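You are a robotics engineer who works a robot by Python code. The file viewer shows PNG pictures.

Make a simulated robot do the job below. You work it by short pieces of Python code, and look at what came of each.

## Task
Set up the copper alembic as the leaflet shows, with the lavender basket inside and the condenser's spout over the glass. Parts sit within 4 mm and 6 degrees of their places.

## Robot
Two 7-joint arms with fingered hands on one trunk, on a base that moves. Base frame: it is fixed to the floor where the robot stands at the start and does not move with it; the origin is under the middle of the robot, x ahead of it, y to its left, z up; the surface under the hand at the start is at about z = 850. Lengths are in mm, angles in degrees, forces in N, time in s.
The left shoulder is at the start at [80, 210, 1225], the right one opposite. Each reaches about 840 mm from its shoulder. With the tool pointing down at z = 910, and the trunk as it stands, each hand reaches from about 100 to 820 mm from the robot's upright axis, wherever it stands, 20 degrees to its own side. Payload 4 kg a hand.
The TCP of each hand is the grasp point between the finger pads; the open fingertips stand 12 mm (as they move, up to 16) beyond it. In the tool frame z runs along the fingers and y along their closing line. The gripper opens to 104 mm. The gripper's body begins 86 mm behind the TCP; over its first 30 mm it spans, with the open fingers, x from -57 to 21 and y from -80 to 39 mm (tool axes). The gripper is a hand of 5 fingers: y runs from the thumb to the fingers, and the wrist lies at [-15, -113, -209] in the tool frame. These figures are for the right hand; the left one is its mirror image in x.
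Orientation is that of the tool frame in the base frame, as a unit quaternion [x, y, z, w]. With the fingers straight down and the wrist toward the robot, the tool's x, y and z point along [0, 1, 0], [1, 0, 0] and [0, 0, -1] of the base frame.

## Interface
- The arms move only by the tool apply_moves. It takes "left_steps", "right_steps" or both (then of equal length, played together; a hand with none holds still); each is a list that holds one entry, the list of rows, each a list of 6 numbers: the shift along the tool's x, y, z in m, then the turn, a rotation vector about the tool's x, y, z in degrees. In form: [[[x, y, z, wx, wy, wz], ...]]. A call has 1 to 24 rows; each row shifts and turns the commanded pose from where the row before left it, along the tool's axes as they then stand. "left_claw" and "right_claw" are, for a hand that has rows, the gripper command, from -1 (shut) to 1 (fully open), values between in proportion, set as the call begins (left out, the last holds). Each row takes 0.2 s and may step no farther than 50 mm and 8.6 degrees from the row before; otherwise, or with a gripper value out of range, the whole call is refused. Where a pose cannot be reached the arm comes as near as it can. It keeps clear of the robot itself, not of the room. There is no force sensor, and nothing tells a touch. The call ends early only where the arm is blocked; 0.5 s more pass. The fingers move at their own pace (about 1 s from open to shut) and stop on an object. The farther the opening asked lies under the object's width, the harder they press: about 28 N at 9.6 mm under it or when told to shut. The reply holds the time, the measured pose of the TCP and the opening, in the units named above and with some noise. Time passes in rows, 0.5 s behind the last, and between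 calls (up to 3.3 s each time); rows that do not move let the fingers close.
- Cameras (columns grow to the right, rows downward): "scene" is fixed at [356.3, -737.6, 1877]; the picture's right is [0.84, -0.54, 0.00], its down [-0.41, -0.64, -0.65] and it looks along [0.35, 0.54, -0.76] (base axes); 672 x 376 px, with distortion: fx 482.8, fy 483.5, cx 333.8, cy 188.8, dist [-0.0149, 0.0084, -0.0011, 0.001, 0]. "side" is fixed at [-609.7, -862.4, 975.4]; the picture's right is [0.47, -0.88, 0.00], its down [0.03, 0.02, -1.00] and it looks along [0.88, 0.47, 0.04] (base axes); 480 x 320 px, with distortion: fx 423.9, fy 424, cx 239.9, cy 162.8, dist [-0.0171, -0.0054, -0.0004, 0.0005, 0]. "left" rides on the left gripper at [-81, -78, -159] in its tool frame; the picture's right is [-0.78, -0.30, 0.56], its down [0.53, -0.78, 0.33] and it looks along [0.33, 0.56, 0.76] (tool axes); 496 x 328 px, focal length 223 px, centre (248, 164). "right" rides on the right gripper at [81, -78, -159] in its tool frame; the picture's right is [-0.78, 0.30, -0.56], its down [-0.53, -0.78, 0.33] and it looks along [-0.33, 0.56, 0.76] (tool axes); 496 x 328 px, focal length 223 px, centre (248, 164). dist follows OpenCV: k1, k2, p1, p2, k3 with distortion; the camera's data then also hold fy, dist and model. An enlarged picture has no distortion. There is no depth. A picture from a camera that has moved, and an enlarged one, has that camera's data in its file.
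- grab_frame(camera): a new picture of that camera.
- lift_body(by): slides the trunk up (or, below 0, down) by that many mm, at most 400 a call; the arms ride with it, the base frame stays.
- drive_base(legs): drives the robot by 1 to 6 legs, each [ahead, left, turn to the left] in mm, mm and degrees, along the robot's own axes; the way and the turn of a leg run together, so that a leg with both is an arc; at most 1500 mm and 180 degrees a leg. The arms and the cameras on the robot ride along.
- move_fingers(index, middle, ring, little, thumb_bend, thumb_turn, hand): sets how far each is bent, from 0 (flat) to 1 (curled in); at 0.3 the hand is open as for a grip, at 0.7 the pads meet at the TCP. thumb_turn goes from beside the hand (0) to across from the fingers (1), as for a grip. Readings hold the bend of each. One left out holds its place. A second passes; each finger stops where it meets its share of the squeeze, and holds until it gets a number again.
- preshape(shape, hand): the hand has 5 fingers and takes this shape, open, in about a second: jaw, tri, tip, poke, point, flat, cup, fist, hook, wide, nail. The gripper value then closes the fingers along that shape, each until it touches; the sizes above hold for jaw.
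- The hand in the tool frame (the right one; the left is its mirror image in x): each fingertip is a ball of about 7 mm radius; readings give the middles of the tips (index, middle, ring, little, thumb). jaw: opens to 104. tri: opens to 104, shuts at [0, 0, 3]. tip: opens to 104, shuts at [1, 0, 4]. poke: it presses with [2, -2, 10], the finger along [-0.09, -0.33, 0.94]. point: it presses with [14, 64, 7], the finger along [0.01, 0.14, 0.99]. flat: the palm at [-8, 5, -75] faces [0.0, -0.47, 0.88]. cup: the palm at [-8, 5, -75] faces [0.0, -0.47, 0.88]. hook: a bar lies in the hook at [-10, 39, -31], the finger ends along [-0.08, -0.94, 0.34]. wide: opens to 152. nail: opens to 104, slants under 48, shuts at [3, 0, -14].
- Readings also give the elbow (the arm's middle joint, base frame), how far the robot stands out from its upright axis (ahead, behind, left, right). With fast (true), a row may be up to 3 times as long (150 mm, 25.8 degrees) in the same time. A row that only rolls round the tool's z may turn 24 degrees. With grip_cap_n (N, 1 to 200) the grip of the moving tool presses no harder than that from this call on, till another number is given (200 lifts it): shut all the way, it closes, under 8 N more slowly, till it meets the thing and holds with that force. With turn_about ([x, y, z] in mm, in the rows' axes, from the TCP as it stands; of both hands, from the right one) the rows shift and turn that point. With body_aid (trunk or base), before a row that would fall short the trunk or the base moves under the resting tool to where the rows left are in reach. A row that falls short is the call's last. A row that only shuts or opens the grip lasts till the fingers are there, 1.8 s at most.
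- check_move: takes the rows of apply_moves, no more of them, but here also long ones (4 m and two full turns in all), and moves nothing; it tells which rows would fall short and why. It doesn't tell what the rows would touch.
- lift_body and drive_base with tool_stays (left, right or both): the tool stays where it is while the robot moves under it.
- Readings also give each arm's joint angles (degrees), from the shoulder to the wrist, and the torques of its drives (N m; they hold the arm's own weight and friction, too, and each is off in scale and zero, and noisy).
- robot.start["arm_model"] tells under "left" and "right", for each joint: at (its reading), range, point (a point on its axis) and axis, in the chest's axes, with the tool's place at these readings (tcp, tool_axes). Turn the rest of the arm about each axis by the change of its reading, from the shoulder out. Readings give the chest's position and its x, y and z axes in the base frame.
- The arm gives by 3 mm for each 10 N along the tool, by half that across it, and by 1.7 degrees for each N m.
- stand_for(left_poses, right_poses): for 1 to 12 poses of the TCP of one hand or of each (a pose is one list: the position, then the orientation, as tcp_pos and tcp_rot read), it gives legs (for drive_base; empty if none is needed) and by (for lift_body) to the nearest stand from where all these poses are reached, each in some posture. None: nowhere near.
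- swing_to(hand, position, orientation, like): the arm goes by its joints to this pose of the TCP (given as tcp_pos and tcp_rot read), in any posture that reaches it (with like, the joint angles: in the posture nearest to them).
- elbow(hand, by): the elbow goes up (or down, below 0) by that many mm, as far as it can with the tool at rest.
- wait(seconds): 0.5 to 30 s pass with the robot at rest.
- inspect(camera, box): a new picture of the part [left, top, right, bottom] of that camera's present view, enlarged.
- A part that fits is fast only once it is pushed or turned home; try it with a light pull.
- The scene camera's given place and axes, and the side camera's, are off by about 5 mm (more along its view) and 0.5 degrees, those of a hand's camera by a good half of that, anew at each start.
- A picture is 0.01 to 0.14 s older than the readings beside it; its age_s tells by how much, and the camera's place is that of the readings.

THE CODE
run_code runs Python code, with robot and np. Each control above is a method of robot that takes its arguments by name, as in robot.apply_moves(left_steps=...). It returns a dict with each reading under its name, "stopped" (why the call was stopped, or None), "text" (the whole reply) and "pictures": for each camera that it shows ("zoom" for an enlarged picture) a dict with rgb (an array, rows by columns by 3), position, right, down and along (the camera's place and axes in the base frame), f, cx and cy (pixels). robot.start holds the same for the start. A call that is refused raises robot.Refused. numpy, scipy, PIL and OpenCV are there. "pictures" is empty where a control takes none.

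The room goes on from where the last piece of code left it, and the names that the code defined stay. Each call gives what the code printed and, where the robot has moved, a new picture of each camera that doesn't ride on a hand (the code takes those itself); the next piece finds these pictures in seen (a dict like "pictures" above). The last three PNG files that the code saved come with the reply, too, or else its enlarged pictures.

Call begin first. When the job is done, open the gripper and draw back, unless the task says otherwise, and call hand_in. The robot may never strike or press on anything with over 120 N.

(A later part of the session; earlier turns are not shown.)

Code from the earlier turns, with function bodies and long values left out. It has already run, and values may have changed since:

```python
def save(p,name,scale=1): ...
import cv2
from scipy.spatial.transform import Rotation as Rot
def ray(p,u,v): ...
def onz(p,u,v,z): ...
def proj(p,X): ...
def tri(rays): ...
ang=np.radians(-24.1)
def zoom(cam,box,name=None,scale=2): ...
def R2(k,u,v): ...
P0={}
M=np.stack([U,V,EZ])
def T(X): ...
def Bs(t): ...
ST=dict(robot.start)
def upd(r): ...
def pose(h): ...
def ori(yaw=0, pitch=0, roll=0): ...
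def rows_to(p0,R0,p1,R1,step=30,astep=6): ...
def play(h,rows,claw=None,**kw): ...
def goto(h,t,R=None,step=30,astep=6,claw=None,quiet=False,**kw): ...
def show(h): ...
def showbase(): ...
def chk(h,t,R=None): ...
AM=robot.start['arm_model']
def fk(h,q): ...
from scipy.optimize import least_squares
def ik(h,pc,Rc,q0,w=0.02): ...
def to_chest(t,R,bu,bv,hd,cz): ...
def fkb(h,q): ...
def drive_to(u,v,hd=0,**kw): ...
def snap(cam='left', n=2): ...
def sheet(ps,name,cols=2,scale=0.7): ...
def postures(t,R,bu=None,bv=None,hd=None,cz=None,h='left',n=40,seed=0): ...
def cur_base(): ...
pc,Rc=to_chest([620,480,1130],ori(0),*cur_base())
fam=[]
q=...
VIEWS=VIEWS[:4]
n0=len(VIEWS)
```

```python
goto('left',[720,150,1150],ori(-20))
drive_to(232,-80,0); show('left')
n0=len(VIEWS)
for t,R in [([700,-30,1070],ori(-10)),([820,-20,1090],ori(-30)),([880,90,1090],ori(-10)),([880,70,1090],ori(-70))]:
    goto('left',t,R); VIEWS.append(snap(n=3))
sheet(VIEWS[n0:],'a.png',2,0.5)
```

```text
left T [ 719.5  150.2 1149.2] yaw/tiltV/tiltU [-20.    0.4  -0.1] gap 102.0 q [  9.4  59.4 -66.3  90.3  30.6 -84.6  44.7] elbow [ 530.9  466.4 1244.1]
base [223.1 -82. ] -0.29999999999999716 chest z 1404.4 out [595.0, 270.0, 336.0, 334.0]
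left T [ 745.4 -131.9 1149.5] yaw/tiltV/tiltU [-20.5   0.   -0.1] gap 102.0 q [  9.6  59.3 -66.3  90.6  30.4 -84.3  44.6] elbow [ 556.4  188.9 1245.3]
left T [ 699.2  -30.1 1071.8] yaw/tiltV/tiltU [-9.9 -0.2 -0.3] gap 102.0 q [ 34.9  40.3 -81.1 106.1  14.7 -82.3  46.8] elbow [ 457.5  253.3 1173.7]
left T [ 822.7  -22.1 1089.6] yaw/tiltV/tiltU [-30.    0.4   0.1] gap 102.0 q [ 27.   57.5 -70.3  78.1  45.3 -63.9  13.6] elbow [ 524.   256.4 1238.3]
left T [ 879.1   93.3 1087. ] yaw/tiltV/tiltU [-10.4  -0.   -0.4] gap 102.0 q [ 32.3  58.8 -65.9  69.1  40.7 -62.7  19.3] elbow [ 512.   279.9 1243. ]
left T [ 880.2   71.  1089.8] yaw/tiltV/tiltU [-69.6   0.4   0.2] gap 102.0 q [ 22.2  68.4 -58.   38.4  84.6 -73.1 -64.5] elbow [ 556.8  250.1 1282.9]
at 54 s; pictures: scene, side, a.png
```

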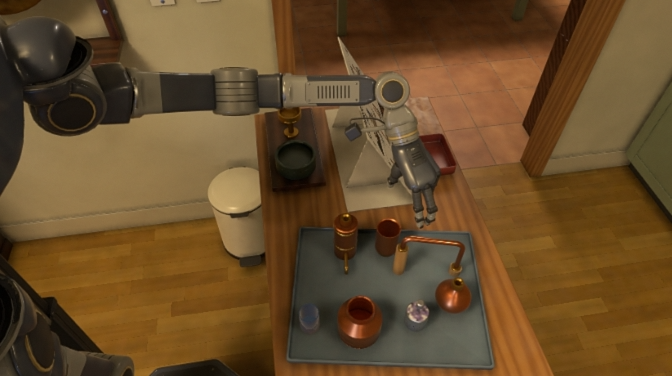

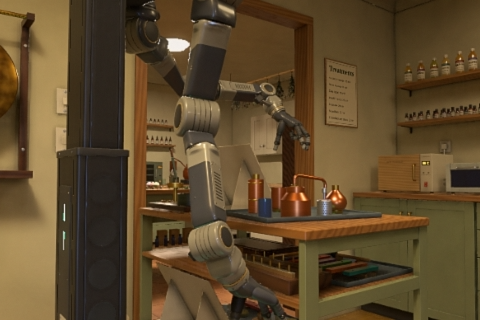

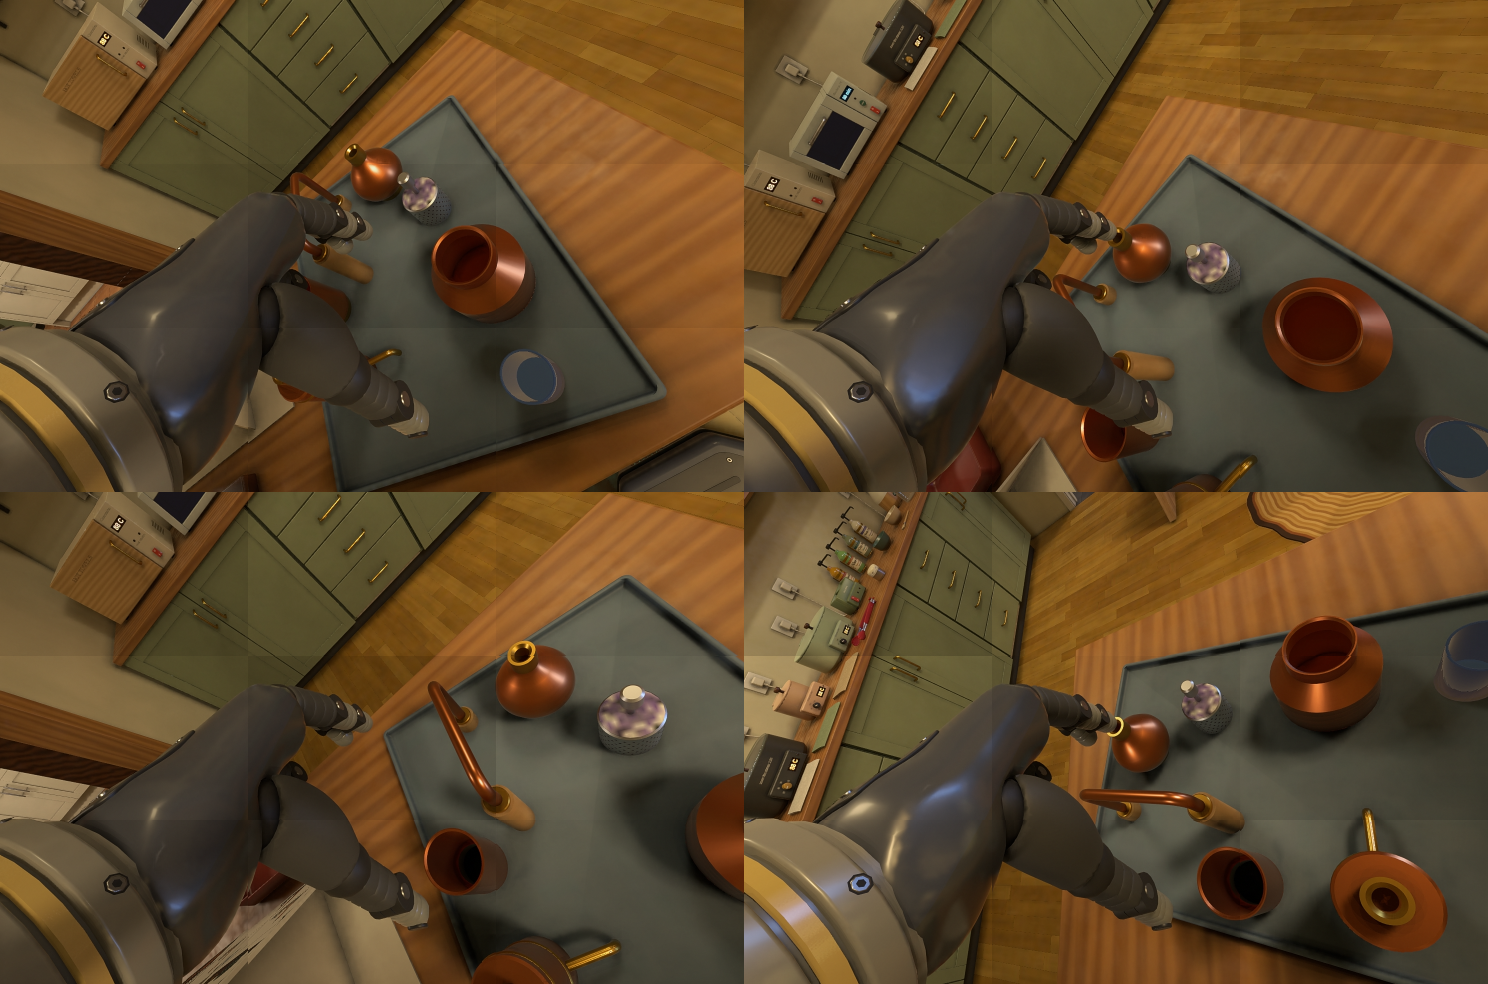

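```python
import itertools, time
from scipy.sparse import lil_matrix
handpoly=np.array([[0,425],[90,425],[240,305],[330,245],[420,255],[500,275],[505,345],[420,345],[420,380],[490,440],[585,550],[575,595],[480,565],[345,505],[310,590],[255,656],[0,656]])/992.
sift=cv2.SIFT_create(nfeatures=6000,contrastThreshold=0.012)
clahe=cv2.createCLAHE(3.0,(9,6))
FE=[]
for i,p in enumerate(VIEWS):
    g=clahe.apply(cv2.cvtColor(p['rgb'],cv2.COLOR_RGB2GRAY)); H,W=g.shape
    m=np.full((H,W),255,'uint8'); cv2.fillPoly(m,[(handpoly*W).astype('int32')],0)
    for k in range(1,W//496): m[:,496*k-6:496*k+6]=0; m[328*k-6:328*k+6]=0
    kp,de=sift.detectAndCompute(g,m); de=np.sqrt(de/de.sum(1,keepdims=True))
    FE.append((np.array([k.pt for k in kp])+0.25,de))   # edge-based pixel coords (SIFT has a 0.25 px bias)
def rays_all(p,uv):
    d=np.array(p['along'])+((uv[:,0]-p['cx'])/p['f'])[:,None]*np.array(p['right'])+((uv[:,1]-p['cy'])/p['f'])[:,None]*np.array(p['down'])
    return d/np.linalg.norm(d,axis=1,keepdims=True)
bf=cv2.BFMatcher(); MT=[]
for i,j in itertools.combinations(range(len(VIEWS)),2):
    ms=bf.knnMatch(FE[i][1],FE[j][1],k=2); ms=[(a.queryIdx,a.trainIdx) for a,b in ms if a.distance<0.72*b.distance]
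    if not ms: continue
    ms=np.array(ms); a=rays_all(VIEWS[i],FE[i][0][ms[:,0]]); b=rays_all(VIEWS[j],FE[j][0][ms[:,1]])
    t=VIEWS[j]['position']-VIEWS[i]['position']; t/=np.linalg.norm(t)
    n=np.cross(t,a); n/=np.linalg.norm(n,axis=1,keepdims=True); e=np.abs((n*b).sum(1)); ok=(e<0.025)&((b@t)<(a@t)+0.01)
    if ok.sum()>=8: MT.append((i,j,ms[ok])); print((i,j,int(ok.sum())),end=' ')
```

```text
(0, 1, 153) (0, 2, 74) (0, 3, 24) (0, 4, 18) (0, 5, 85) (0, 6, 40) (0, 8, 13) (1, 2, 115) (1, 3, 22) (1, 5, 60) (1, 6, 27) (1, 8, 8) (3, 4, 96) (3, 5, 41) (3, 6, 73) (3, 7, 99) (3, 8, 84) (3, 9, 70) (3, 10, 78) (4, 5, 11) (4, 7, 87) (4, 8, 23) (4, 9, 58) (4, 10, 8) (4, 11, 80) (5, 6, 61) (5, 8, 18) (5, 10, 9) (6, 7, 79) (6, 8, 105) (6, 9, 51) (6, 10, 118) (6, 11, 17) (7, 8, 102) (7, 9, 368) (7, 10, 131) (7, 11, 101) (8, 9, 162) (8, 10, 203) (9, 10, 146) (9, 11, 53) (10, 11, 14)
at 54 s; pictures: none, as the robot has not moved
```

```python
def camR(p):
    A=np.stack([p['right'],p['down'],p['along']],1); return Rot.from_matrix(A)
NV=len(VIEWS); CR=[camR(p) for p in VIEWS]; CP=[np.array(p['position']) for p in VIEWS]
def camd(p,uv):
    d=np.c_[(uv[:,0]-p['cx'])/p['f'],(uv[:,1]-p['cy'])/p['f'],np.ones(len(uv))]; return d/np.linalg.norm(d,axis=1,keepdims=True)
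DD=[(i,j,camd(VIEWS[i],FE[i][0][m[:,0]]),camd(VIEWS[j],FE[j][0][m[:,1]])) for i,j,m in MT]
def vposes(x):
    he=x[:6]; out=[]
    for i in range(NV):
        v=x[6+6*i:12+6*i]; tcp=VIEWS[i]['tcp'][0]; Rn=Rot.from_rotvec(np.radians(v[3:]))
        pos=CP[i]+CR[i].apply(he[:3]); R=CR[i]*Rot.from_rotvec(np.radians(he[3:]))
        out.append((tcp+Rn.apply(pos-tcp)+v[:3],Rn*R))
    return out
def epi(x):
    ps=vposes(x); res=[]
    for i,j,a,b in DD:
        a=ps[i][1].apply(a); b=ps[j][1].apply(b); t=ps[j][0]-ps[i][0]; t/=np.linalg.norm(t)
        na=np.cross(t,a); nb=np.cross(t,b); res.append((na*b).sum(1)/np.sqrt((na**2).sum(1)+(nb**2).sum(1)))
    return np.concatenate(res)*669
def prior(x):
    return np.r_[x[:3]/3,x[3:6]/0.3,(x[6:].reshape(-1,6)/[.6,.6,.6,.12,.12,.12]).ravel()]
x=np.zeros(6+6*NV)
for sc in (4,2,1,0.7,0.7):
    w=1/np.sqrt(1+(epi(x)/sc)**2)**2
    s=least_squares(lambda x:np.r_[epi(x)*w/0.7,prior(x)],x); x=s.x
    print(sc,np.median(np.abs(epi(x))))
np.set_printoptions(precision=2)
print('he',x[:6],'sd',np.sqrt(np.diag(np.linalg.inv(s.jac.T@s.jac)))[:6]); print(x[6:].reshape(-1,6)); XB=x.copy()
np.set_printoptions(precision=1)
```

```text
4 0.21526918816589688
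2 0.1952890257464005
1 0.18827789321412228
0.7 0.187065795816443
0.7 0.1844237890053331
he [ 2.5  -1.51 -1.25 -0.09 -0.07 -0.05] sd [1.73 1.13 2.32 0.07 0.08 0.06]
[[ 0.99 -0.56  0.14  0.02 -0.01  0.08]
 [ 0.5   0.04  0.21 -0.14  0.02 -0.14]
 [-0.42 -0.04 -0.07 -0.03 -0.01 -0.1 ]
 [ 0.64  0.28  0.22  0.05  0.02  0.71]
 [-0.24  0.07 -0.09 -0.09 -0.04 -0.1 ]
 [-1.22  0.3  -0.17  0.04  0.04 -0.13]
 [-0.5   0.02 -0.33  0.05 -0.02 -0.  ]
 [-0.03  0.81 -0.13  0.08  0.01 -0.18]
 [ 0.35 -0.46  0.71 -0.13 -0.09  0.02]
 [ 0.96 -0.51  0.33 -0.   -0.03  0.02]
 [-0.51  0.11  0.16  0.04  0.02 -0.12]
 [-0.52 -0.08 -0.98  0.08 -0.05 -0.04]]
at 54 s; pictures: none, as the robot has not moved
```

```python
from scipy.ndimage import map_coordinates, gaussian_filter
HE=XB[:6].copy()
def setpose(p,pos,R):
    q=dict(p); A=R.as_matrix(); q['position']=pos; q['right'],q['down'],q['along']=A[:,0],A[:,1],A[:,2]; return q
RV=[setpose(p,*ps) for p,ps in zip(VIEWS,vposes(XB))]
def projT(p,t): return proj(p,np.atleast_2d(t)@M)
def sm(p):
    if '_sm' not in p: p['_sm']=gaussian_filter(np.sqrt(p['rgb'].astype('float32')+4)*12,(0.8,0.8,0))
    return p['_sm']
def inhand(p,uv):
    if p.get('cam')!='left' or not p.get('mask',True): return np.zeros(len(uv),bool)
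    n=np.c_[(uv[:,0]-p['cx'])/p['f']*446+496,(uv[:,1]-p['cy'])/p['f']*446+328]/992.
    return np.array([cv2.pointPolygonTest(handpoly.astype('float32'),(float(a),float(b)),False)>=0 for a,b in n])
def edge_search(p,uv,nrm,rad):
    im=sm(p); H,W=im.shape[:2]; s=np.arange(-rad-1,rad+1.01,0.5)
    P=uv[:,None,:]+s[None,:,None]*nrm[:,None,:]-0.5
    prof=np.stack([map_coordinates(im[...,c],[P[...,1],P[...,0]],order=1,mode='nearest') for c in range(3)],-1)
    g=np.linalg.norm(prof[:,2:]-prof[:,:-2],axis=-1); ss=s[1:-1]
    gw=g*np.exp(-0.5*(ss/(rad*0.9))**2); k=np.clip(gw.argmax(1),1,len(ss)-2); I=np.arange(len(uv))
    a,b,c=g[I,k-1],g[I,k],g[I,k+1]; off=np.clip(0.5*(a-c)/np.minimum(a-2*b+c,-1e-6),-1,1)
    ok=(b>2.5)&(b>=a)&(b>=c)&(uv[:,0]>rad+2)&(uv[:,0]<W-rad-2)&(uv[:,1]>rad+2)&(uv[:,1]<H-rad-2)&~inhand(p,uv)
    return uv+nrm*(ss[k]+off*0.5)[:,None],ok
TH=np.linspace(0,2*np.pi,90,endpoint=False)
def circ(c,r,th=TH): return np.c_[c[0]+r*np.cos(th),c[1]+r*np.sin(th),np.full(len(th),c[2])]
def curve_n(uv):
    t=np.roll(uv,-1,0)-np.roll(uv,1,0); t/=np.linalg.norm(t,axis=1,keepdims=True); return np.c_[t[:,1],-t[:,0]]
def crop(p,ts,curves=(),pad=1.25,size=330,raw=False):
    uv=projT(p,ts); c=(uv.max(0)+uv.min(0))/2; h=(uv.max(0)-uv.min(0)).max()*pad/2; k=size/(2*h)
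    A=np.array([[k,0,-k*(c[0]-h)+0.5*k-0.5],[0,k,-k*(c[1]-h)+0.5*k-0.5]])
    im=cv2.warpAffine(p['rgb'],A,(size,size),flags=cv2.INTER_CUBIC); im=(255*(im/255.)**0.75).astype('uint8')
    for cv_ in curves:
        for a in (projT(p,cv_)-(c-h))*k-0.5: cv2.circle(im,(int(a[0]*16),int(a[1]*16)),10,(0,255,255),-1,cv2.LINE_AA,4)
    return im
def visible(p,c):
    if (Bs(c)-p['position'])@p['along']<50: return False
    uv=projT(p,c); H,W=p['rgb'].shape[:2]
    return 10<uv[0,0]<W-10 and 10<uv[0,1]<H-10 and not inhand(p,uv)[0]
OB=dict(burner=[*T(P0['burner']),56.5],stand=[*T(P0['stand']),33.6],coaster=[665,613,883,28],cond=[*T(P0['cond']),12.5],col=[*T(P0['col']),28.5],pot=[*T(P0['pot']),29],glass=[*T(P0['glass']),21.5],knob=[*T(P0['knob']),6.5],head=[*T(P0['head']),12.5],collar1=[*T(P0['collar1']),11.5])
ims=[]
for n in ['burner','stand','coaster','pot','col','cond']:
    o=OB[n]; vs=[i for i,p in enumerate(RV) if visible(p,o[:3])]; print(n,vs)
    for i in (vs*4)[:4]: ims.append(crop(RV[i],circ(o,o[3]+8),[circ(o,o[3],TH[::2])],size=250))
sheet(ims,'a.png',4,1)
```

```text
burner [0, 2, 3, 4, 5, 6]
stand [0, 1, 2, 3, 5]
coaster [0, 1, 2, 3, 5]
pot [7, 8, 9, 11]
col [4, 6, 7, 9, 10, 11]
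cond [4, 6, 7, 11]
at 54 s; pictures: a.png
```

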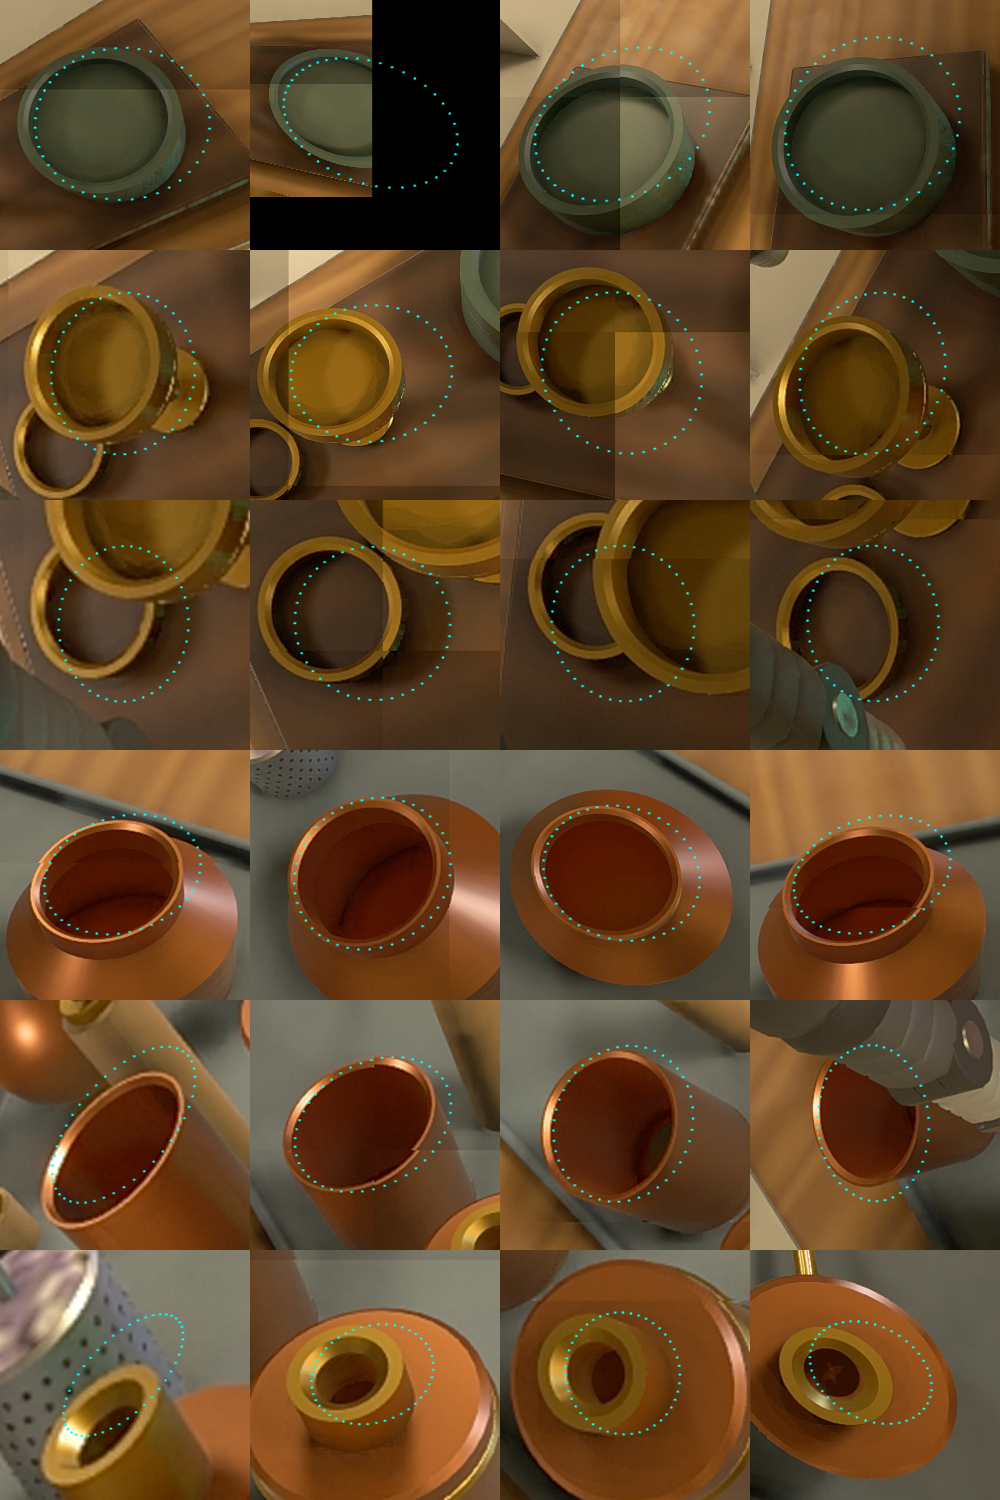

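```python
print([(t['f'],t['cx'],t['cy']) for t in VIEWS[1]['tiles']])
def remosaic(p,n):
    F=223.*n; W,H=496*n,328*n; out=np.zeros((H,W,3),'uint8')
    xx,yy=np.meshgrid((np.arange(W)+0.5-W/2)/F,(np.arange(H)+0.5-H/2)/F)
    for k,t in enumerate(p['tiles']):
        j,i=divmod(k,n); im=p['rgb'][328*j:328*(j+1),496*i:496*(i+1)]
        u=(xx*t['f']+t['cx']-0.5).astype('float32'); v=(yy*t['f']+t['cy']-0.5).astype('float32')
        m=(u>=-1.5)&(u<=496.5)&(v>=-1.5)&(v<=328.5)
        out[m]=cv2.remap(im,u,v,cv2.INTER_CUBIC,borderMode=cv2.BORDER_REPLICATE)[m]
    q=dict(p); q['rgb']=out; q['f']=F; q['cx']=W/2; q['cy']=H/2; q.pop('_sm',None); return q
VIEWS=[VIEWS[0]]+[remosaic(p,3) for p in VIEWS[1:]]
for t,R in [([800,0,1130],ori(-20,pitch=22)),([800,0,1130],ori(-20,roll=22)),([780,30,1130],ori(-20,roll=-22)),([760,0,1130],ori(-20,pitch=-15))]:
    r=chk('left',t,R)
```

```text
[(670.4, 745.5, 493.0), (670.4, 249.5, 493.0), (666.3, -245.0, 490.0), (670.4, 745.5, 165.5), (670.4, 249.5, 165.5), (666.3, -245.0, 165.5), (665.0, 739.5, -161.0), (665.0, 249.5, -161.0), (665.0, -243.5, -161.0)]
every row is in reach
left fingertips at the last pose, as now bent (base frame): [[760.0, -371.0, 1107.0], [773.0, -359.0, 1105.0], [756.0, -319.0, 1185.0], [766.0, -312.0, 1191.0], [688.0, -289.0, 1151.0]]
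every row is in reach
left fingertips at the last pose, as now bent (base frame): [[765.0, -373.0, 1125.0], [778.0, -362.0, 1131.0], [725.0, -320.0, 1191.0], [731.0, -314.0, 1202.0], [686.0, -286.0, 1129.0]]
every row is in reach
left fingertips at the last pose, as now bent (base frame): [[758.0, -339.0, 1132.0], [770.0, -328.0, 1124.0], [748.0, -255.0, 1172.0], [757.0, -245.0, 1174.0], [679.0, -251.0, 1129.0]]
every row is in reach
left fingertips at the last pose, as now bent (base frame): [[727.0, -358.0, 1143.0], [740.0, -345.0, 1142.0], [694.0, -278.0, 1182.0], [701.0, -268.0, 1189.0], [651.0, -272.0, 1113.0]]
at 54 s; pictures: scene, side
```

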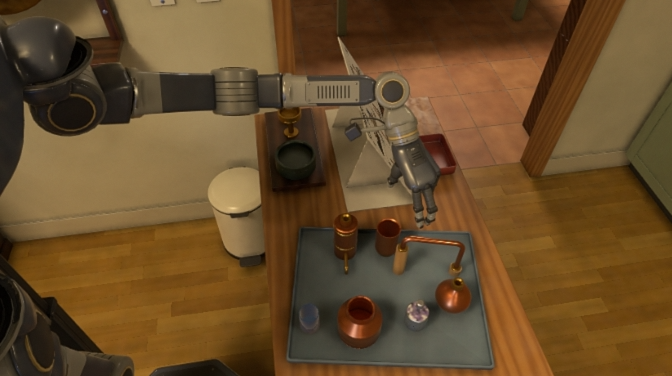

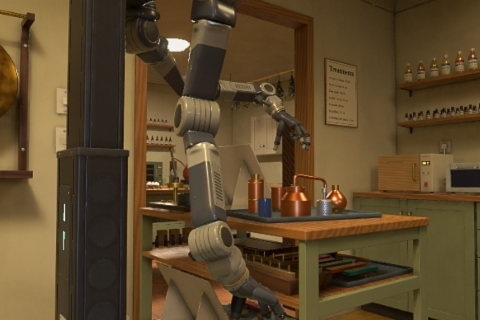

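```python
n0=len(VIEWS)
for t,R in [([820,0,1130],ori(-30,pitch=22)),([800,0,1130],ori(-20,roll=22)),([780,30,1130],ori(-20,roll=-22)),([760,0,1130],ori(-20,pitch=-15)),([720,-60,1110],ori(10))]:
    goto('left',t,R); VIEWS.append(snap(n=2))
sheet(VIEWS[n0:],'a.png',2,0.6)
def feats(p):
    g=clahe.apply(cv2.cvtColor(p['rgb'],cv2.COLOR_RGB2GRAY)); H,W=g.shape
    m=np.full((H,W),255,'uint8'); cv2.fillPoly(m,[(handpoly*W).astype('int32')],0)
    for k in range(1,W//496): m[:,496*k-6:496*k+6]=0; m[328*k-6:328*k+6]=0
    kp,de=sift.detectAndCompute(g,m); de=np.sqrt(de/de.sum(1,keepdims=True))
    return (np.array([k.pt for k in kp])+0.25,de)
FE=[feats(p) for p in VIEWS]; MT=[]
for i,j in itertools.combinations(range(len(VIEWS)),2):
    ms=bf.knnMatch(FE[i][1],FE[j][1],k=2); ms=[(a.queryIdx,a.trainIdx) for a,b in ms if a.distance<0.72*b.distance]
    if not ms: continue
    ms=np.array(ms); a=rays_all(VIEWS[i],FE[i][0][ms[:,0]]); b=rays_all(VIEWS[j],FE[j][0][ms[:,1]])
    t=VIEWS[j]['position']-VIEWS[i]['position']; t/=np.linalg.norm(t)
    n=np.cross(t,a); n/=np.linalg.norm(n,axis=1,keepdims=True); e=np.abs((n*b).sum(1)); ok=(e<0.02)&((b@t)<(a@t)+0.01)
    if ok.sum()>=8: MT.append((i,j,ms[ok][:120]))
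NV=len(VIEWS); CR=[camR(p) for p in VIEWS]; CP=[np.array(p['position']) for p in VIEWS]
DD=[(i,j,camd(VIEWS[i],FE[i][0][m[:,0]]),camd(VIEWS[j],FE[j][0][m[:,1]])) for i,j,m in MT]
def prior(x):
    sg=np.tile([.6,.6,.6,.12,.12,.12],(NV,1)); sg[3]*=4
    return np.r_[x[:3]/3,x[3:6]/0.3,(x[6:].reshape(-1,6)/sg).ravel()]
x=np.zeros(6+6*NV)
for sc in (4,1.5,0.7,0.6):
    w=1/(1+(epi(x)/sc)**2)
    s=least_squares(lambda x:np.r_[epi(x)*w/0.6,prior(x)],x,max_nfev=4); x=s.x
    print(sc,np.median(np.abs(epi(x))))
np.set_printoptions(precision=2)
print('he',x[:6],'sd',np.sqrt(np.diag(np.linalg.inv(s.jac.T@s.jac)))[:6]); print(x[6:].reshape(-1,6)); XB=x.copy()
np.set_printoptions(precision=1)
```

```text
left T [ 816.9   -3.5 1131.3] yaw/tiltV/tiltU [-29.9  21.9   0.1] gap 102.0 q [ 16.   74.3 -69.9  59.3  63.6 -83.4   8.8] elbow [ 578.5  223.4 1317. ]
left T [ 802.1    2.  1129.3] yaw/tiltV/tiltU [-20.2  -0.3  21.9] gap 102.0 q [ 23.8  70.5 -85.8  89.9  30.  -80.2  39.5] elbow [ 562.1  261.4 1300. ]
left T [ 779.7   28.8 1130.8] yaw/tiltV/tiltU [-20.    0.3 -22.4] gap 102.0 q [ 46.2  56.5 -71.   88.   65.9 -63.9  17.9] elbow [ 467.9  319.3 1231.3]
left T [ 760.7    0.6 1128.4] yaw/tiltV/tiltU [-20.  -15.1   0.3] gap 102.0 q [ 47.1  49.3 -83.8 107.8  22.2 -62.3  36.2] elbow [ 445.9  308.  1206.5]
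left T [ 719.3  -60.3 1110.4] yaw/tiltV/tiltU [10.1  0.   0.2] gap 102.0 q [  14.3   50.6  -71.7   98.4   13.7 -100.3   70.9] elbow [ 525.6  200.9 1210.4]
4 0.30800382143105903
1.5 0.2585200812379223
0.7 0.2445147188213129
0.6 0.23737834685399248
he [ 0.3  -3.11 -5.08  0.03 -0.07  0.11] sd [0.65 0.56 0.82 0.06 0.07 0.05]
[[ 0.99 -0.02  0.35 -0.01 -0.02  0.11]
 [ 0.41  0.29  0.16 -0.18 -0.   -0.11]
 [-0.15 -0.28  0.02 -0.08 -0.04 -0.06]
 [ 1.03 -2.14 -0.06  0.1   0.02  0.87]
 [-0.05 -0.18  0.06 -0.04 -0.02  0.01]
 [-0.88  0.22 -0.06  0.01  0.03 -0.04]
 [-0.22  0.13 -0.52  0.04 -0.01  0.08]
 [-0.18  0.28 -0.5   0.09  0.04 -0.08]
 [ 0.5  -0.31  0.76 -0.13 -0.06  0.11]
 [ 0.63 -0.5   0.2  -0.01  0.    0.13]
 [-0.57  0.13  0.16  0.02  0.04 -0.06]
 [-0.3   0.16 -0.77  0.11  0.01  0.02]
 [ 0.22  0.45 -0.39 -0.13 -0.09 -0.3 ]
 [-0.    0.38  0.89  0.02  0.2  -0.06]
 [ 0.44  0.71 -0.19  0.34 -0.5   0.12]
 [-0.89 -0.34  0.45 -0.07  0.28  0.06]
 [-0.02 -1.01 -0.6  -0.02  0.06  0.03]]
at 63 s; pictures: scene, side, a.png
```

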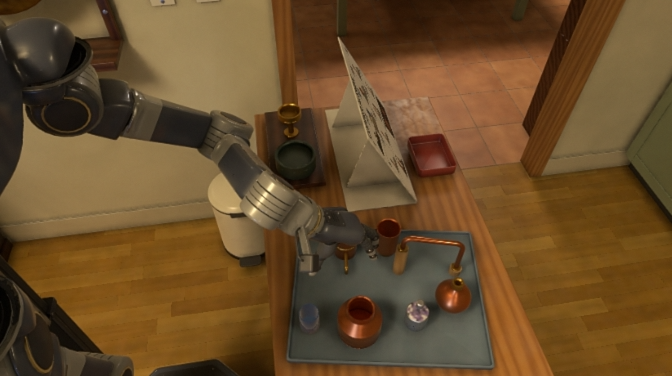

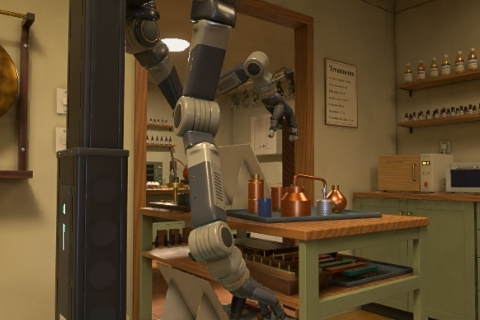

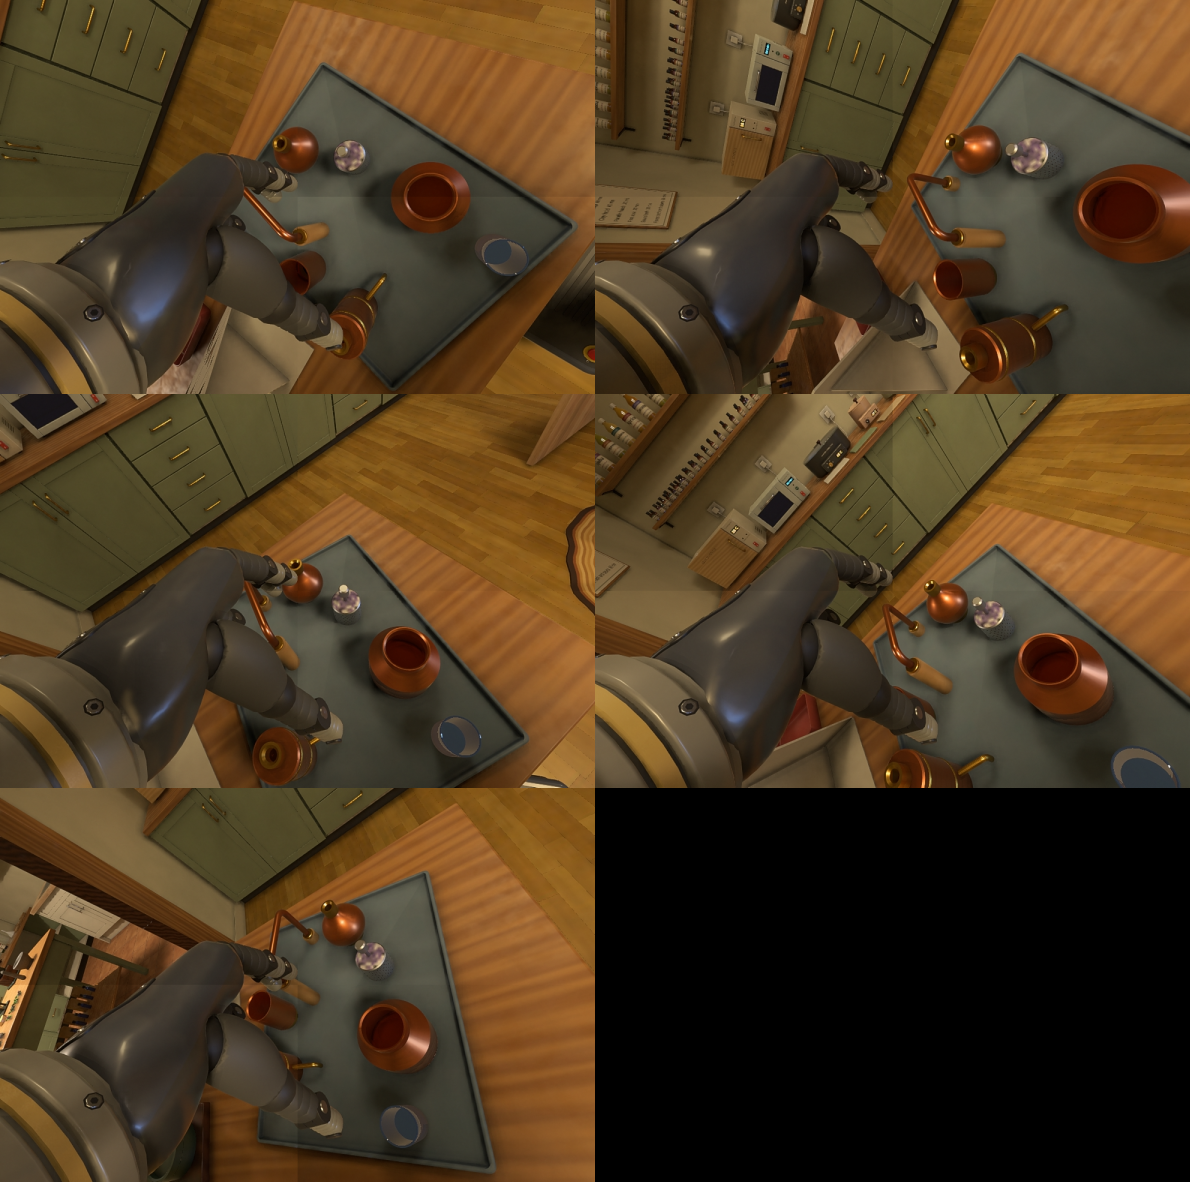

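```python
HE=XB[:6].copy()
RV=[setpose(p,*ps) for p,ps in zip(VIEWS,vposes(XB))]
for p in RV: p.pop('_sm',None)
def gmag(p,sig):
    key='_g%g'%sig
    if key not in p:
        im=sm(p); gx=cv2.Sobel(im,cv2.CV_32F,1,0)/8; gy=cv2.Sobel(im,cv2.CV_32F,0,1)/8
        g=np.minimum(np.sqrt((gx**2+gy**2).sum(2)),8)
        H,W=g.shape
        if p.get('cam')=='left': cv2.fillPoly(g,[(handpoly*W).astype('int32')],0)
        p[key]=cv2.GaussianBlur(g,(0,0),sig)
    return p[key]
def coarse(views,o,rng=(8,14,8),dr=-1.5):
    G=np.array(list(itertools.product(*[np.arange(-a,a+.1,1.0) for a in rng])))
    sc=np.zeros(len(G)); C=circ(o,o[3]+dr,TH[::3])
    for p in views:
        uv=projT(p,(G[:,None,:]+C[None]).reshape(-1,3))-0.5
        sc+=map_coordinates(gmag(p,2.0),[uv[:,1],uv[:,0]],order=1).reshape(len(G),-1).mean(1)
    return np.r_[np.array(o[:3])+G[sc.argmax()],o[3]]
def fit_rim(views,o,rads=(4,3,2,2),fixr=False,verbose=True):
    o=np.array(o,float)
    for rad in rads:
        obs=[]
        for p in views:
            uv=projT(p,circ(o,o[3])); n=curve_n(uv); e,ok=edge_search(p,uv,n,rad); obs.append((p,e,n,ok))
        def f(y):
            return np.concatenate([((projT(p,circ(y,o[3] if fixr else y[3]))-e)*n).sum(1)[ok] for p,e,n,ok in obs]+[[(y[3]-o[3])*1e-3]])
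        s=least_squares(f,o,loss='cauchy',f_scale=0.6); o=s.x
    if verbose: print('  fit',np.round(o,1),'n',len(s.fun),'med %.2f'%np.median(np.abs(s.fun)))
    return o
O1={}; ims=[]
for n,o in OB.items():
    vs=[p for p in RV if visible(p,np.array(o[:3])+[2,7,-3])]
    o0=np.array(o)+([3,10,-3,0] if o[1]>300 else [1,4,-3,0])
    c=coarse(vs,o0,(8,10,8)); print(n,len(vs),c); O1[n]=fit_rim(vs,c)
    o=O1[n]
    for i in np.linspace(0,len(vs)-1,6).astype(int): ims.append(crop(vs[i],circ(o,o[3]+5),[circ(o,o[3],TH[::3])],size=240,pad=1.1))
sheet(ims[:30],'a.png',6,1); sheet(ims[30:],'b.png',6,1)
```

```text
burner 7 [671.9 418.2 914.9  56.5]
  fit [671.8 418.6 913.6  56. ] n 150 med 0.59
stand 5 [675.9 555.3 962.4  33.6]
  fit [675.4 555.5 962.4  32.8] n 162 med 0.64
coaster 5 [676. 620. 888.  28.]
  fit [675.3 618.9 892.2  26.1] n 154 med 0.42
cond 6 [765.1 123.9 995.5  12.5]
  fit [764.7 124.3 995.3  11. ] n 317 med 0.44
col 8 [864.5 114.2 945.6  28.5]
  fit [864.4 113.7 946.9  27.4] n 386 med 0.43
pot 9 [755.4 -79.5 954.5  29. ]
  fit [756.7 -80.2 952.8  28.6] n 555 med 0.42
glass 6 [650.1 -55.3 918.4  21.5]
  fit [649.5 -54.9 916.6  21.9] n 374 med 0.19
knob 11 [871.9 -77.2 936.5   6.5]
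  fit [872.8 -77.  934.4   6.1] n 317 med 0.37
head 9 [975.2 -57.7 954.6  12.5]
  fit [974.9 -57.4 955.5  10.8] n 525 med 0.45
collar1 8 [878.9  47.7 959.   11.5]
  fit [880.2  47.7 957.7  11.1] n 430 med 0.39
at 63 s; pictures: a.png, b.png
```

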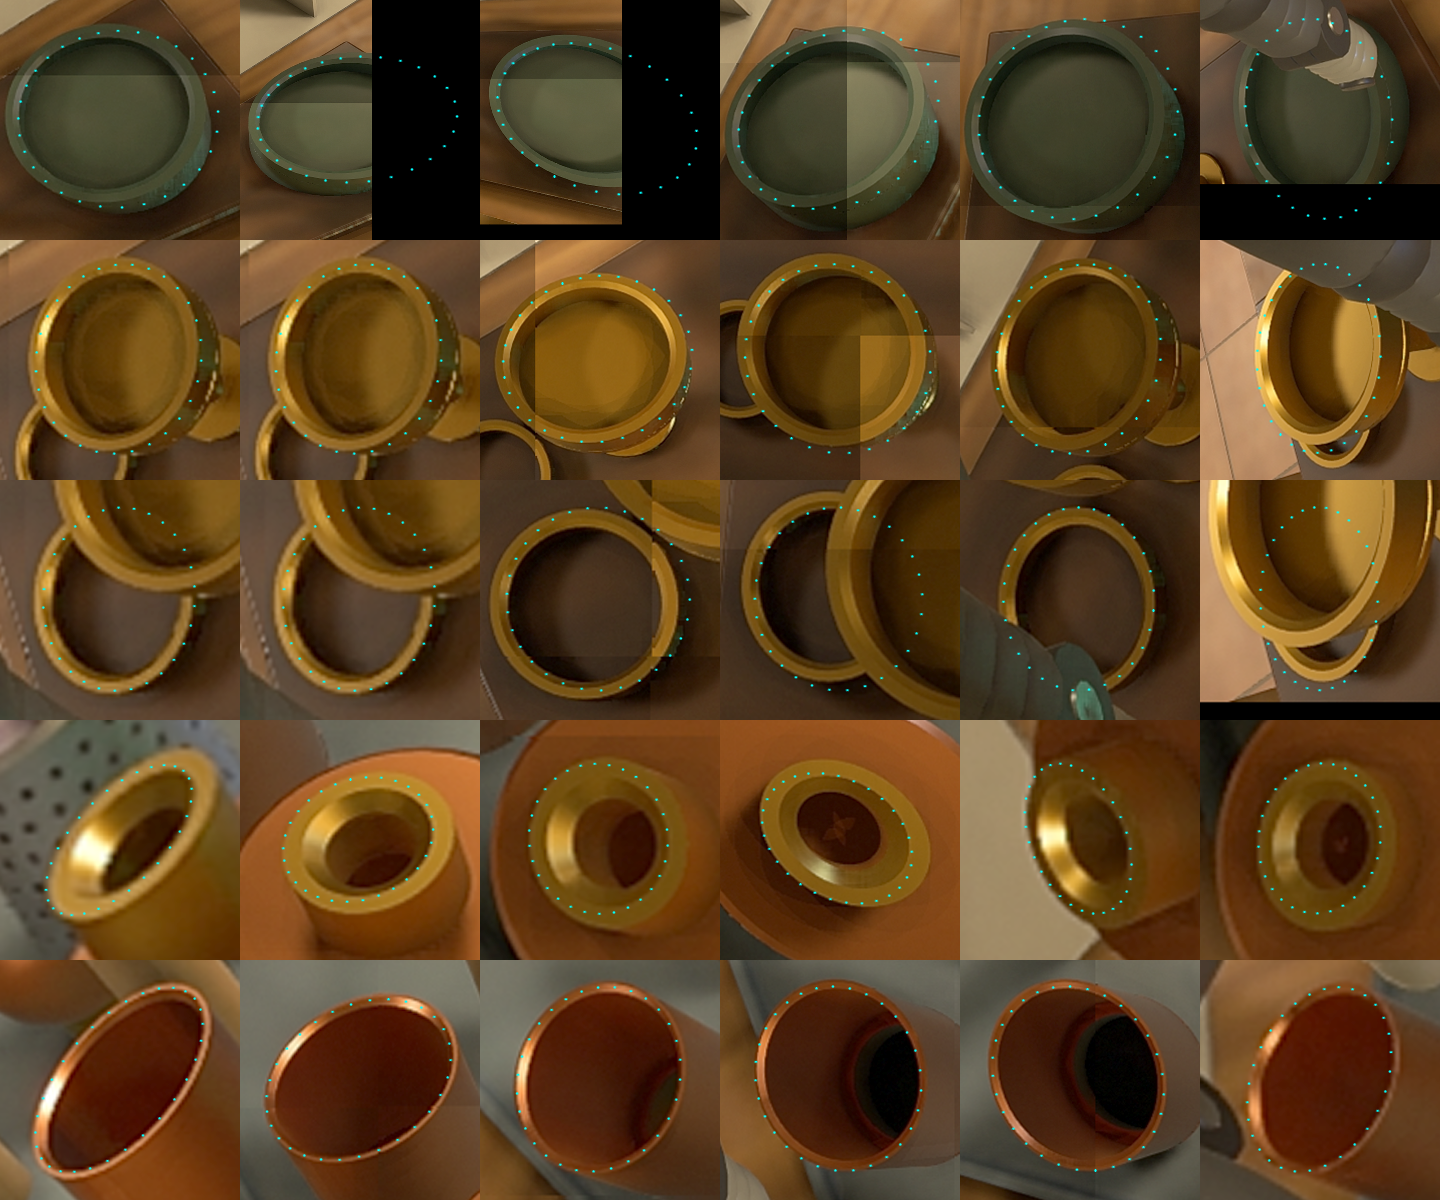

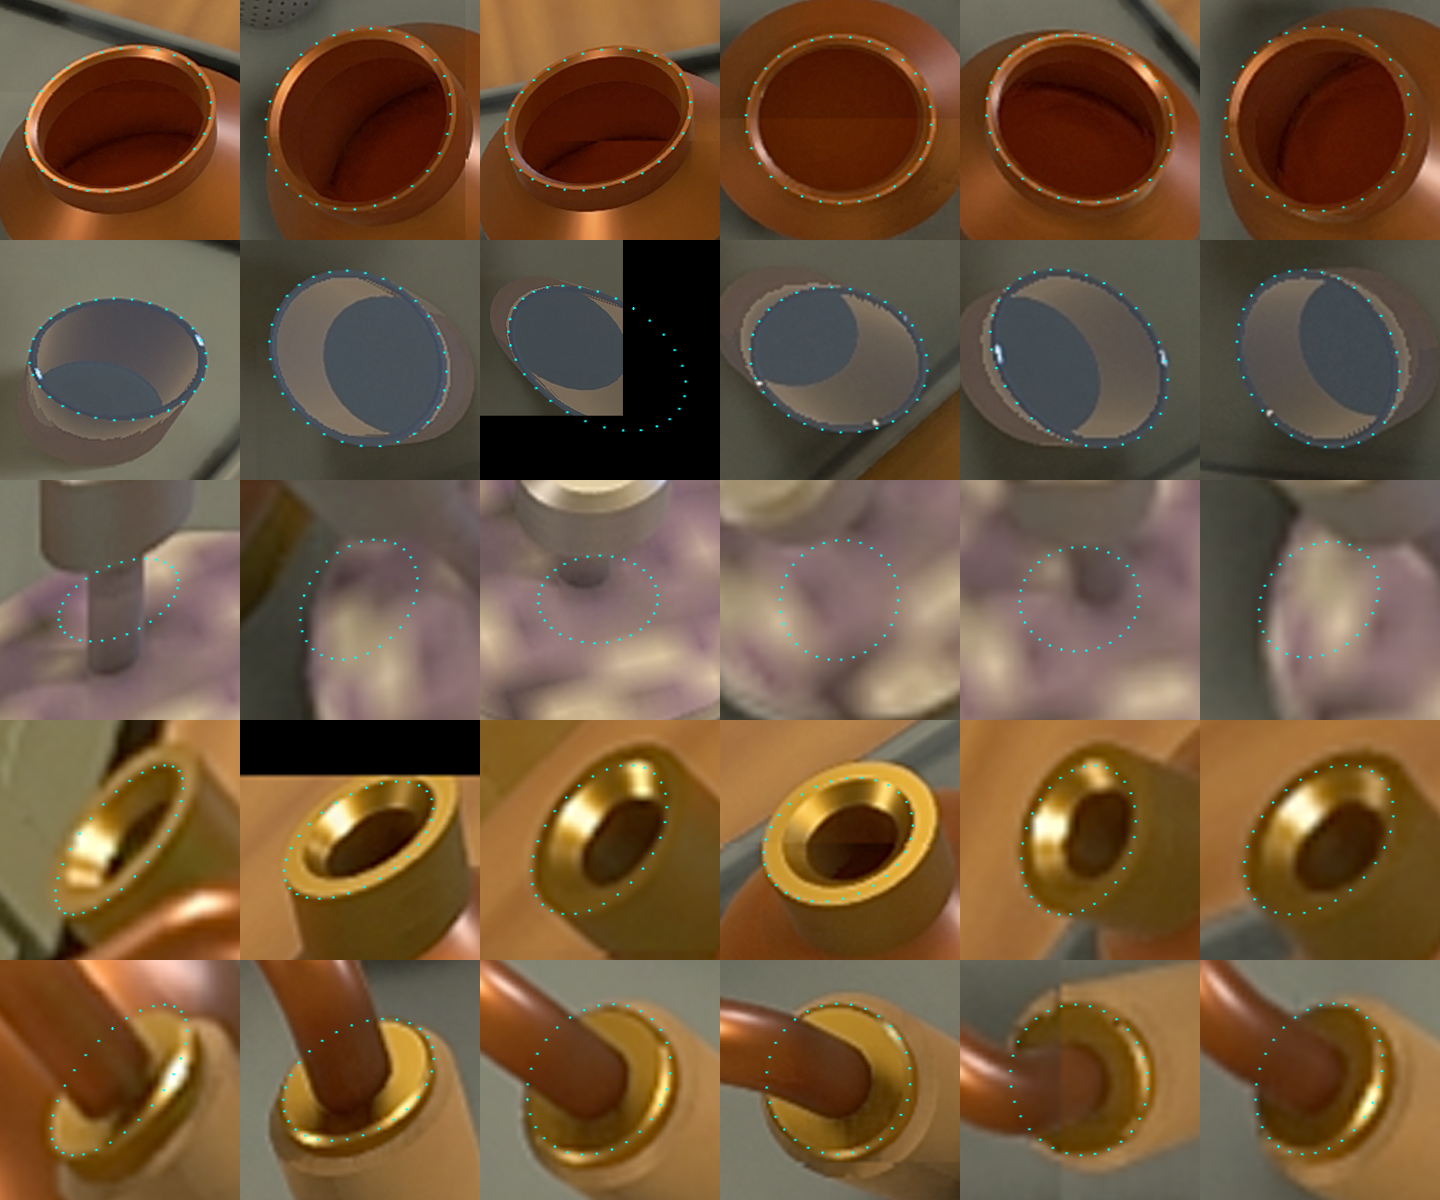

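```python
from scipy.optimize import minimize
def grads(p,sig):
    key='_G%g'%sig
    if key not in p:
        im=gaussian_filter(np.sqrt(p['rgb'].astype('float32')+4)*12,(sig,sig,0))
        gx=cv2.Sobel(im,cv2.CV_32F,1,0)/8*sig; gy=cv2.Sobel(im,cv2.CV_32F,0,1)/8*sig
        J=np.stack([(gx*gx).sum(2),(gx*gy).sum(2),(gy*gy).sum(2)]); H,W=J.shape[1:]
        if p.get('cam')=='left' and p.get('mask',True) and W==2*p['cx']:
            m=np.ones((H,W),'float32'); cv2.fillPoly(m,[(handpoly*W).astype('int32')],0); J*=m
        p[key]=J
    return p[key]
def escore(p,uv,n,sig,cap=5.):
    J=grads(p,sig); c=[uv[:,1]-0.5,uv[:,0]-0.5]
    a,b,d=[map_coordinates(J[k],c,order=1) for k in range(3)]
    g=np.sqrt(np.maximum(a*n[:,0]**2+2*b*n[:,0]*n[:,1]+d*n[:,1]**2,0))
    return g/(g+cap)
def ringscore(views,c,rings,sig):
    s=0
    for p in views:
        for r,dz in rings:
            uv=projT(p,circ([c[0],c[1],c[2]+dz],r)); s+=escore(p,uv,curve_n(uv),sig).mean()
    return s/len(views)/len(rings)
def fit_rings(views,c,rings,rng=(3,3,3),free=True):
    c=np.array(c,float); rings=np.array(rings,float)
    G=[np.array(g) for g in itertools.product(*[np.arange(-a,a+.1,1.5) for a in rng])]
    c=c+max(G,key=lambda g:ringscore(views,c+g,rings,1.5))
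    for sig in (1.5,0.8):
        def f(y): 
            rr=rings.copy()
            if free: rr[:,0]+=y[3:]
            return -ringscore(views,y[:3],rr,sig)
        y0=np.r_[c,np.zeros(len(rings) if free else 0)]
        s=minimize(f,y0,method='Nelder-Mead',options=dict(initial_simplex=np.vstack([y0,y0+0.6*np.eye(len(y0))]),xatol=0.03,fatol=1e-4)); c=s.x[:3]
        if free: rings[:,0]+=s.x[3:]
    return c,rings,-s.fun
INIT=dict(burner=([675,424,917],[(57,0),(52,0),(49,-3)]),stand=([676,557,962],[(34.5,0),(30.5,0),(28,-2.5)]),coaster=([676,624,885],[(27.5,0),(23,-2)]),
 cond=([764,123,995],[(12.5,0),(9.5,0),(6.5,-3)]),head=([975,-58,955],[(12.5,0),(9.5,0),(6.5,-3)]),col=([864.4,113.7,947],[(28.7,0),(25.7,-2)]),pot=([756.7,-80.2,952.8],[(29,0),(25.7,-2)]),
 glass=([649.5,-54.9,916.6],[(21.9,0)]),knob=([882,-87,948],[(6,0),(8,-2)]))
O2={}; ims=[]
for n,(c,rings) in INIT.items():
    vs=[p for p in RV if visible(p,c)]
    c,rings,sc=fit_rings(vs,c,rings); O2[n]=(c,rings); print(n,c,rings[:,0],round(sc,2))
    for i in np.linspace(0,len(vs)-1,6).astype(int): ims.append(crop(vs[i],circ(c,rings[:,0].max()+4),[circ(c+[0,0,dz],r,TH[::5]) for r,dz in rings],size=240,pad=1.1))
sheet(ims[:30],'a.png',6,1); sheet(ims[30:],'b.png',6,1)
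```

```text
burner [677.2 421.5 919.8] [56.5 51.5 48.4] 0.36
stand [678.  557.6 960.7] [33.7 28.5 28.8] 0.51
coaster [678.8 625.1 884.2] [28. 23.] 0.47
cond [763.3 123.6 995. ] [12.5  9.5  6.6] 0.63
head [974.6 -59.2 955.8] [12.5  9.2  6.5] 0.72
col [865.1 112.6 946.4] [27.8 25.7] 0.62
pot [756.3 -80.8 952.4] [29.1 25.9] 0.69
glass [649.5 -54.9 916.8] [21.8] 0.52
knob [882.3 -86.8 948.4] [7.4 7.4] 0.7
at 63 s; pictures: a.png, b.png
```

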